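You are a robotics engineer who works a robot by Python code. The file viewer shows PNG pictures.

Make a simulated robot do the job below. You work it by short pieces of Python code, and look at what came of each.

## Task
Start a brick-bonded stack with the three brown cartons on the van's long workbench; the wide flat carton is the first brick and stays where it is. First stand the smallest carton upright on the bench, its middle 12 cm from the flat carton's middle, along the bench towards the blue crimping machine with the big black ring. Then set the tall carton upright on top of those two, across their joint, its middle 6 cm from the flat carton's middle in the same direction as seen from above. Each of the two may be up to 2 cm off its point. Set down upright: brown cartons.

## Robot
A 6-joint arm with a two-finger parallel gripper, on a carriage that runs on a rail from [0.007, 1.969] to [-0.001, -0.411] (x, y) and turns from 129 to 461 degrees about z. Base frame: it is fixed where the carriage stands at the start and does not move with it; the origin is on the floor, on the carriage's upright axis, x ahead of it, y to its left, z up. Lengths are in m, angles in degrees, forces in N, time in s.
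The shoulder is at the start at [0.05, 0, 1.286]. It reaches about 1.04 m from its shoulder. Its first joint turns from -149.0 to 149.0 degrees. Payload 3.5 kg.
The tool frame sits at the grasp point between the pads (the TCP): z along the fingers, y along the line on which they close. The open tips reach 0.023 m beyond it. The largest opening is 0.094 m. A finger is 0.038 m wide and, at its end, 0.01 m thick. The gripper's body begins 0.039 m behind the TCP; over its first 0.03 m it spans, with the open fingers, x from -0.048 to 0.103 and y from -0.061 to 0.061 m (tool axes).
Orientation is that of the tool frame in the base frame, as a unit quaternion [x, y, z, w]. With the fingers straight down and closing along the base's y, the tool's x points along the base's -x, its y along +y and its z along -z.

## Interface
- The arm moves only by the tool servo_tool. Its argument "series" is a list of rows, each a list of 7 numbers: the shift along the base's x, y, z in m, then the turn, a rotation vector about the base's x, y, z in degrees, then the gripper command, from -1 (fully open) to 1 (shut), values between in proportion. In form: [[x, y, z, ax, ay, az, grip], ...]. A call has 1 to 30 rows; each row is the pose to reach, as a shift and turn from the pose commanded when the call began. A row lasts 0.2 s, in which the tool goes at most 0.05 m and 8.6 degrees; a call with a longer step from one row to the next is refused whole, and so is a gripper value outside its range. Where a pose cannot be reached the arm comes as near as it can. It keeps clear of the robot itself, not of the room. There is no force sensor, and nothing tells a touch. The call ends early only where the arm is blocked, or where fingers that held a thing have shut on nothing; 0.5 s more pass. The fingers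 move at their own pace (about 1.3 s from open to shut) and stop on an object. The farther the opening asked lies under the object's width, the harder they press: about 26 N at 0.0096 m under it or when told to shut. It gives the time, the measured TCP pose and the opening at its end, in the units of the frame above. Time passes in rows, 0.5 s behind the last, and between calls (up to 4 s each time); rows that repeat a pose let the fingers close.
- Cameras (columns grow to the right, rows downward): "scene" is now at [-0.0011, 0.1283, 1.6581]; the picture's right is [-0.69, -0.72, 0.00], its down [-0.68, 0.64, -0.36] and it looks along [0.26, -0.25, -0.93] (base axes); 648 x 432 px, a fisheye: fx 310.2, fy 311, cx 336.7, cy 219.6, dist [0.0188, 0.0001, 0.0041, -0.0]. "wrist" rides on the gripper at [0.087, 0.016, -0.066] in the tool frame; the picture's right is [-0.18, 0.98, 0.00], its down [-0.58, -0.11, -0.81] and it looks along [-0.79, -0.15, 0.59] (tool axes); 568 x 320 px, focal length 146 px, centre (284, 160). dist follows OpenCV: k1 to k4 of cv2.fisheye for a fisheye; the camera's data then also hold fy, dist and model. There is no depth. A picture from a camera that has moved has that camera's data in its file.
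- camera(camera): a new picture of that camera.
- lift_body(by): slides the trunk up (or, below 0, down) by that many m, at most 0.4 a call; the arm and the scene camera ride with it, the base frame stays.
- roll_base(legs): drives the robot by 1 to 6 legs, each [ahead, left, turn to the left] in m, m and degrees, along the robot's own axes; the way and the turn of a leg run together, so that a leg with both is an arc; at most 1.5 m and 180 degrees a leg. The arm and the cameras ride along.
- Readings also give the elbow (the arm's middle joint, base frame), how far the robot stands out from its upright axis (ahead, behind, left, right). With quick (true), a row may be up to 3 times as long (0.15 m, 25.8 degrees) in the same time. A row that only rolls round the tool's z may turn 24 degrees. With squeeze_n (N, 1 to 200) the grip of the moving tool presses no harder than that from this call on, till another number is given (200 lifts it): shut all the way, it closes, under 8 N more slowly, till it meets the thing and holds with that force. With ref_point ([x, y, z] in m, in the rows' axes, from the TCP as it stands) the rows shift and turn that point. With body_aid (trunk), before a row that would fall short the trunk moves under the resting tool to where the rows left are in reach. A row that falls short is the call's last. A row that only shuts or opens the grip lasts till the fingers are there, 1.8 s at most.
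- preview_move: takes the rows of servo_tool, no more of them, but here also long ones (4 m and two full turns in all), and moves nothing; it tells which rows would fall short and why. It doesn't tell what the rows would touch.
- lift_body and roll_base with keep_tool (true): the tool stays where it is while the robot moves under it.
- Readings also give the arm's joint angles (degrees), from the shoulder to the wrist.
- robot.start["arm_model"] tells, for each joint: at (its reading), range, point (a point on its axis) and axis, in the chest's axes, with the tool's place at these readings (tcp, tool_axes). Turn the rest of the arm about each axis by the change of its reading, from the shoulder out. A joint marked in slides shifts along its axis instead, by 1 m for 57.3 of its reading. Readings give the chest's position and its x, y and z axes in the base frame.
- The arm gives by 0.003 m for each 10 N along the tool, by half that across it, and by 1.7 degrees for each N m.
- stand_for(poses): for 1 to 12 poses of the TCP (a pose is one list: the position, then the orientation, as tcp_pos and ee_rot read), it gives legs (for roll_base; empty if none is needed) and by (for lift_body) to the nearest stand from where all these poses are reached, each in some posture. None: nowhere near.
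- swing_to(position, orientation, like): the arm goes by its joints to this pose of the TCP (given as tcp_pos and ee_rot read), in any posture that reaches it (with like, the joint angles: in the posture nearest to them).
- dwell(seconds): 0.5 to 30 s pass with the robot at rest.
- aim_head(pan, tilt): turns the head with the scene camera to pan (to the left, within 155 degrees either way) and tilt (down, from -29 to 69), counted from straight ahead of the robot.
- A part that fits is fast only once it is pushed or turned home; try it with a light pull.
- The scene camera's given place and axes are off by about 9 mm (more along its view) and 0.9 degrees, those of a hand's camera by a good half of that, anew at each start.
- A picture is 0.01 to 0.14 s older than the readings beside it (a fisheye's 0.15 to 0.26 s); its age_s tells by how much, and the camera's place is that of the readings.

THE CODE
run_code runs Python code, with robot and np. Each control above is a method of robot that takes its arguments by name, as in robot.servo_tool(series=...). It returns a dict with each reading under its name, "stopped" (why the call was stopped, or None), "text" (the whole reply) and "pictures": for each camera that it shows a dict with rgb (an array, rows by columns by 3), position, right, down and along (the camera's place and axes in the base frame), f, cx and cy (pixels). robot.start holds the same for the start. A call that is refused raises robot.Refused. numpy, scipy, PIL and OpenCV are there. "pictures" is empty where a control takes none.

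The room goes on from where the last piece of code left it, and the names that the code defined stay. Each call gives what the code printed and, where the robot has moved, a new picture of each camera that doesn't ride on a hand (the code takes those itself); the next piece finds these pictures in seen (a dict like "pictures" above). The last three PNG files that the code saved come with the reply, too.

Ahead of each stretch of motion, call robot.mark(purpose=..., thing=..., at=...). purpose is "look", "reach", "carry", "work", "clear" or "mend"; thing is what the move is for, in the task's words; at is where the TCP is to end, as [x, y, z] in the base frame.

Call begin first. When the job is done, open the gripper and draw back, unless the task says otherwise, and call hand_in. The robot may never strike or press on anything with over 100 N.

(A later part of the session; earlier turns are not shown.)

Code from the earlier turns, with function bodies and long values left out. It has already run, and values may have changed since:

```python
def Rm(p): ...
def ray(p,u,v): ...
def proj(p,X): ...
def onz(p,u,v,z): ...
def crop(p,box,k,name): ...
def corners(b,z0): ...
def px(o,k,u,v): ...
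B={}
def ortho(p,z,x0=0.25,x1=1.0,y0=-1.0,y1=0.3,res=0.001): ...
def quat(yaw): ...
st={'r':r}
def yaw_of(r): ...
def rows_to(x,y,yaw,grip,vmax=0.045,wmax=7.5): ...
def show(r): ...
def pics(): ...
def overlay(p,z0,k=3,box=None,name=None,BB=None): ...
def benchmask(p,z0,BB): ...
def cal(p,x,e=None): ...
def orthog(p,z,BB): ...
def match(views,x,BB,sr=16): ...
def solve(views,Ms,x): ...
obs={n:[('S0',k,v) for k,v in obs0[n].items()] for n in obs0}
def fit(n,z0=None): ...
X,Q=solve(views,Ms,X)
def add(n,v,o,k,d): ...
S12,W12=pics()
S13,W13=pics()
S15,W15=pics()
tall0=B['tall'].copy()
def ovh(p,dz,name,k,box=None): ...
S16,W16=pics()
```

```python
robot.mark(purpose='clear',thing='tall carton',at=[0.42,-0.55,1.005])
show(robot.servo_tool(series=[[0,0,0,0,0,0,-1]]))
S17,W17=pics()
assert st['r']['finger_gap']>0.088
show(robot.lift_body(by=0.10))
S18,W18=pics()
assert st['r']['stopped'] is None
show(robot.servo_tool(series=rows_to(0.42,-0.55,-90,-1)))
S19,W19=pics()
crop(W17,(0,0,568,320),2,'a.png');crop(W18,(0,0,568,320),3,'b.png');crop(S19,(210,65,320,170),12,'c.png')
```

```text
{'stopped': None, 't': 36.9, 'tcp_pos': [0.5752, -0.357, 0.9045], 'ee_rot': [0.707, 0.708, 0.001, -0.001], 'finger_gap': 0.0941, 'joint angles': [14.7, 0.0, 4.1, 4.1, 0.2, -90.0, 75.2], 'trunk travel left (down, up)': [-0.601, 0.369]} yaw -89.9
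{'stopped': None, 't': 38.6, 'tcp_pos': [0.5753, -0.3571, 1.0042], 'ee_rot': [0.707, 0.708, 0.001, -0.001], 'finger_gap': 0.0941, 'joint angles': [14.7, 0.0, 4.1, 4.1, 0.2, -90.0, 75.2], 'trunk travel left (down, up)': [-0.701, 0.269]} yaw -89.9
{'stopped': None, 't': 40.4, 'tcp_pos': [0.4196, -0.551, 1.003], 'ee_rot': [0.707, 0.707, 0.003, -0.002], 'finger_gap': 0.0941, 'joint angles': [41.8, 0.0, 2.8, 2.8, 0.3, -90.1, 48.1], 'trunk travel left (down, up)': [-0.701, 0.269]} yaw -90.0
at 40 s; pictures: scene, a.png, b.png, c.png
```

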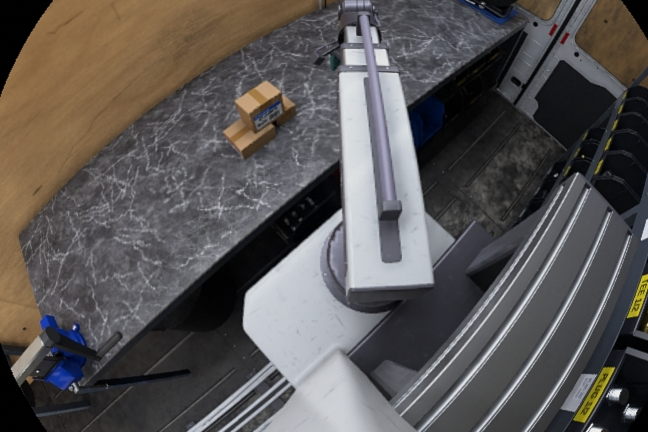

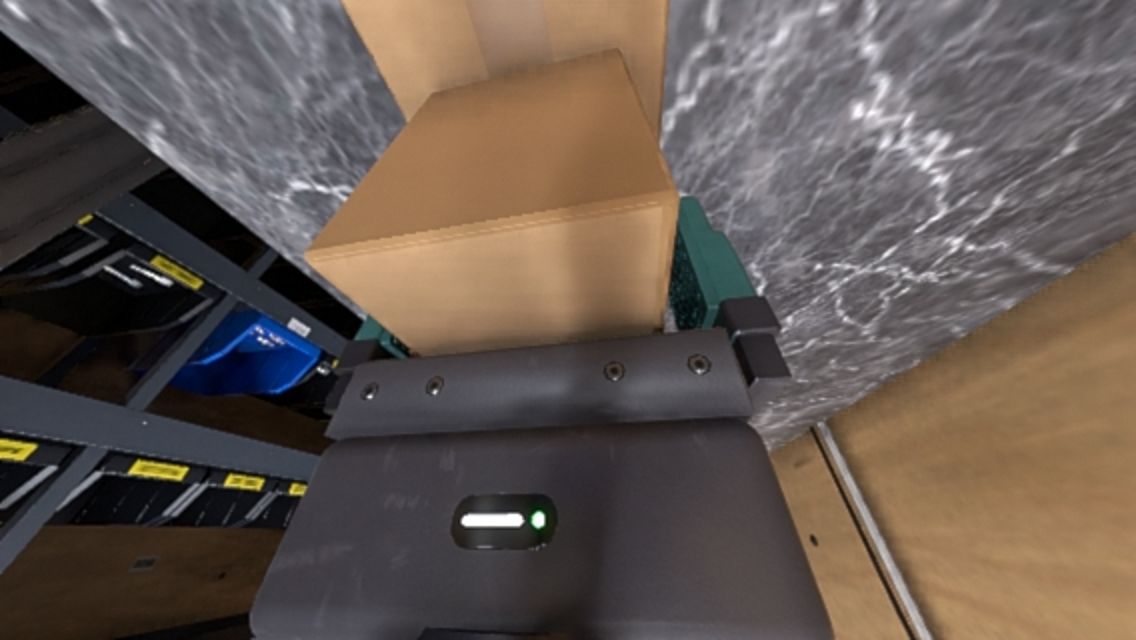

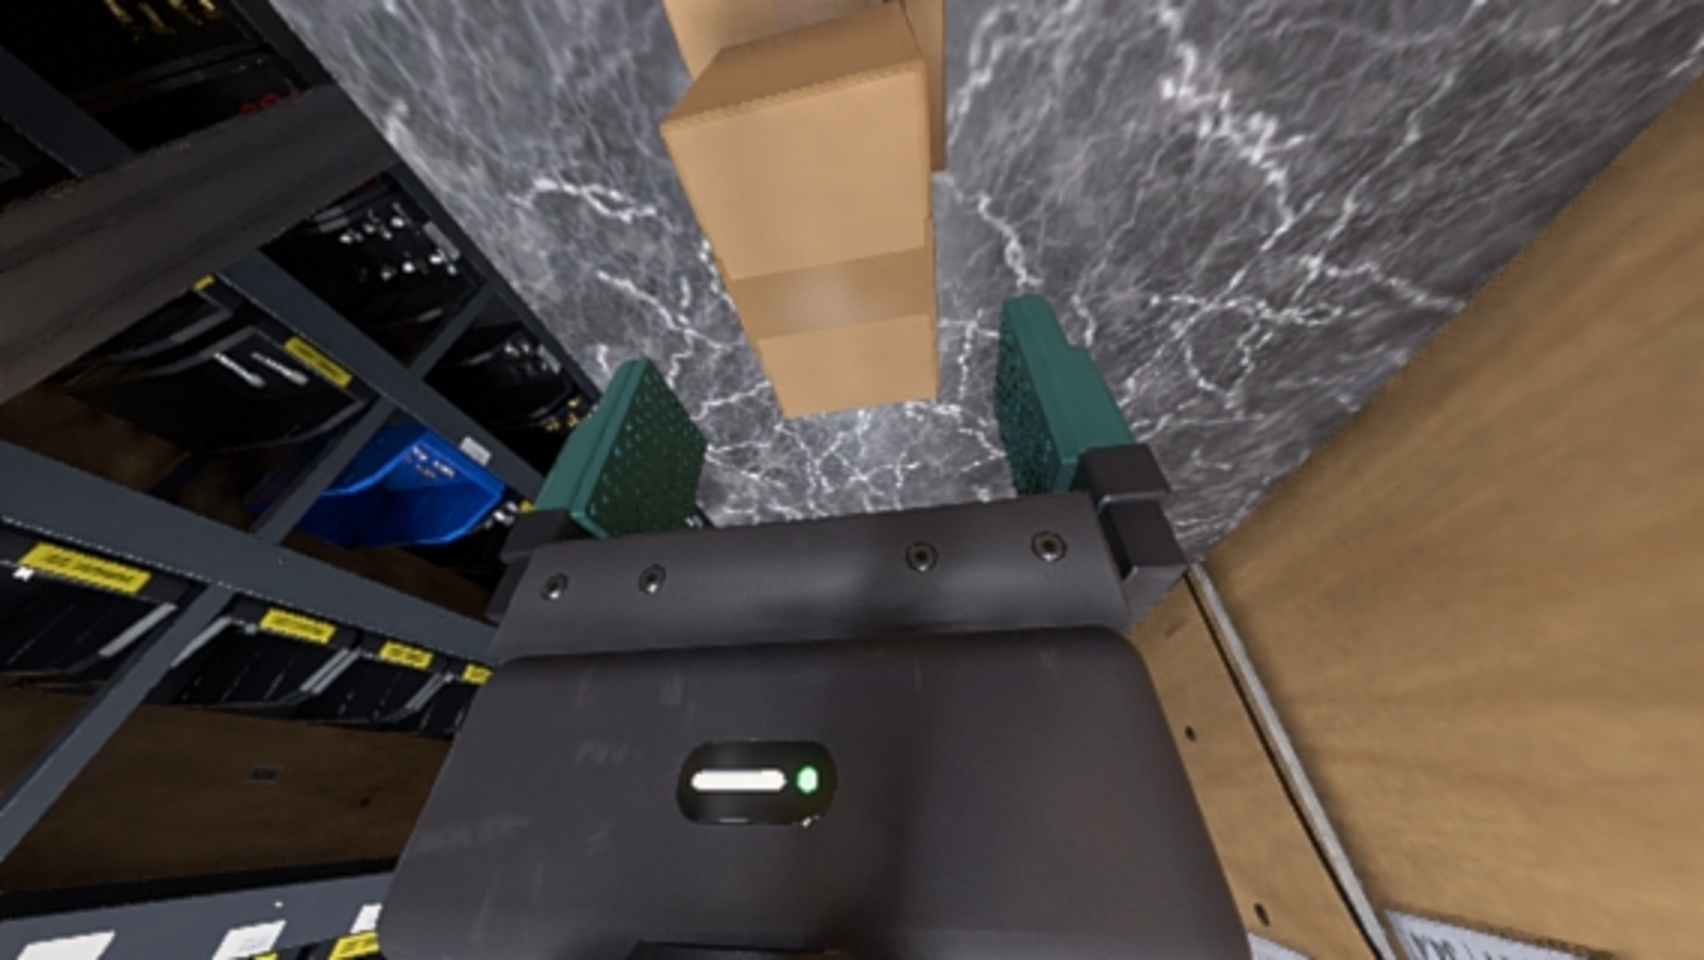

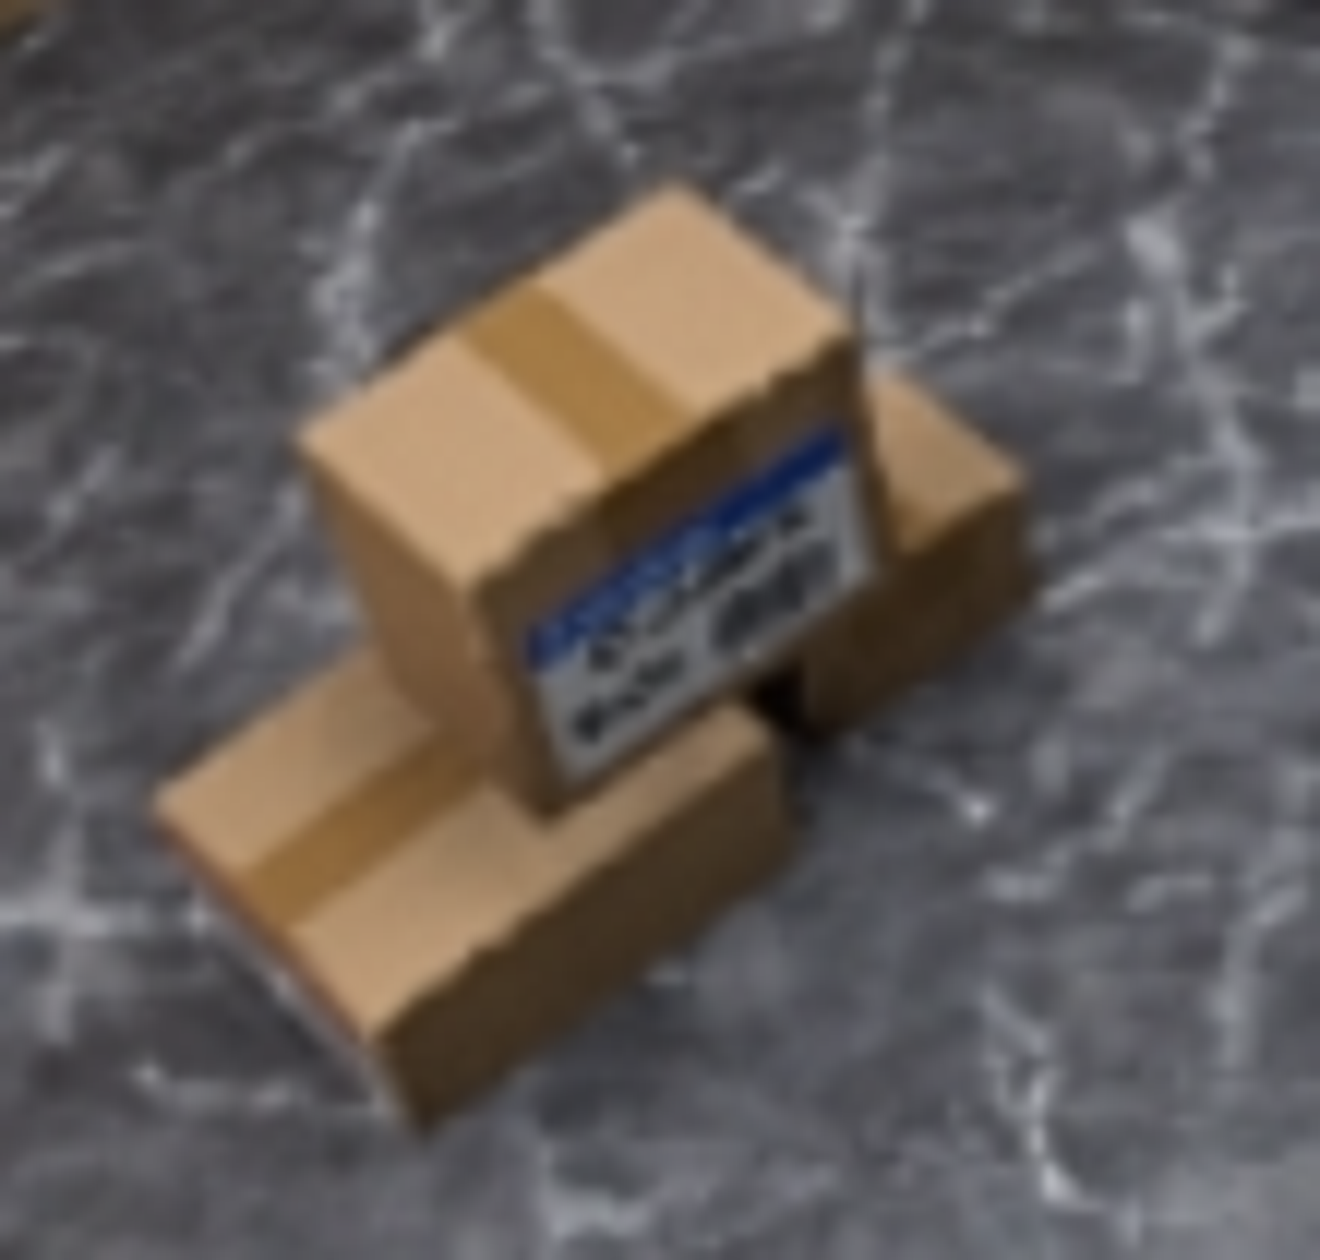

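```python
Q['S19']=cal(S19,X);Q['W18']=cal(W18,X)
f0=B['flat'].copy()
obs['tall']=[];obs['flat']=[];B['tall']=np.array([.576,-.357,0,.069,.113,.088])
add('tall','S19',(210,65),12,{(1,1,1):(292,438),(1,-1,1):(672,178),(-1,-1,1):(855,325),(-1,1,1):(463,598),(-1,1,0):(548,822)})
add('flat','S19',(210,65),12,{(1,1,1):(148,800),(-1,1,1):(372,1043),(-1,-1,1):(772,738),(-1,1,0):(422,1140),(-1,-1,0):(800,835)})
fit('tall',X[0]+.0485);fit('flat')
c=onz(Q['S19'],*px((210,65),12,1025,478),X[0]+.0485); sm=c[:2]+[.0553/2,.0742/2]
print('tall-flat',B['tall'][:2]-B['flat'][:2],'small-flat',sm-B['flat'][:2],'flat moved',B['flat'][:2]-f0[:2])
obs['tall']=[]
add('tall','W18',(0,0),3,{(-1,1,1):(661,127),(1,1,1):(924,58),(-1,-1,1):(786,419),(1,-1,1):(938,397),(-1,1,0):(722,50),(1,1,0):(900,0)})
fit('tall',X[0]+.0485)
```

```text
tall [ 0.5822 -0.3575  0.7398  0.0723  0.1112  0.0835] 0.37
flat [ 0.5817 -0.2983  0.839   0.1032  0.1212  0.0414] 0.47
tall-flat [ 0.00051529 -0.05919085] small-flat [-0.00663689 -0.11719109] flat moved [ 0.00530841 -0.00200921]
tall [ 0.5747 -0.3566  0.2244  0.0695  0.1114  0.0897] 0.66
at 40 s; pictures: none, as the robot has not moved
```

Request:
hand_in()

```text
Handed in.
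```

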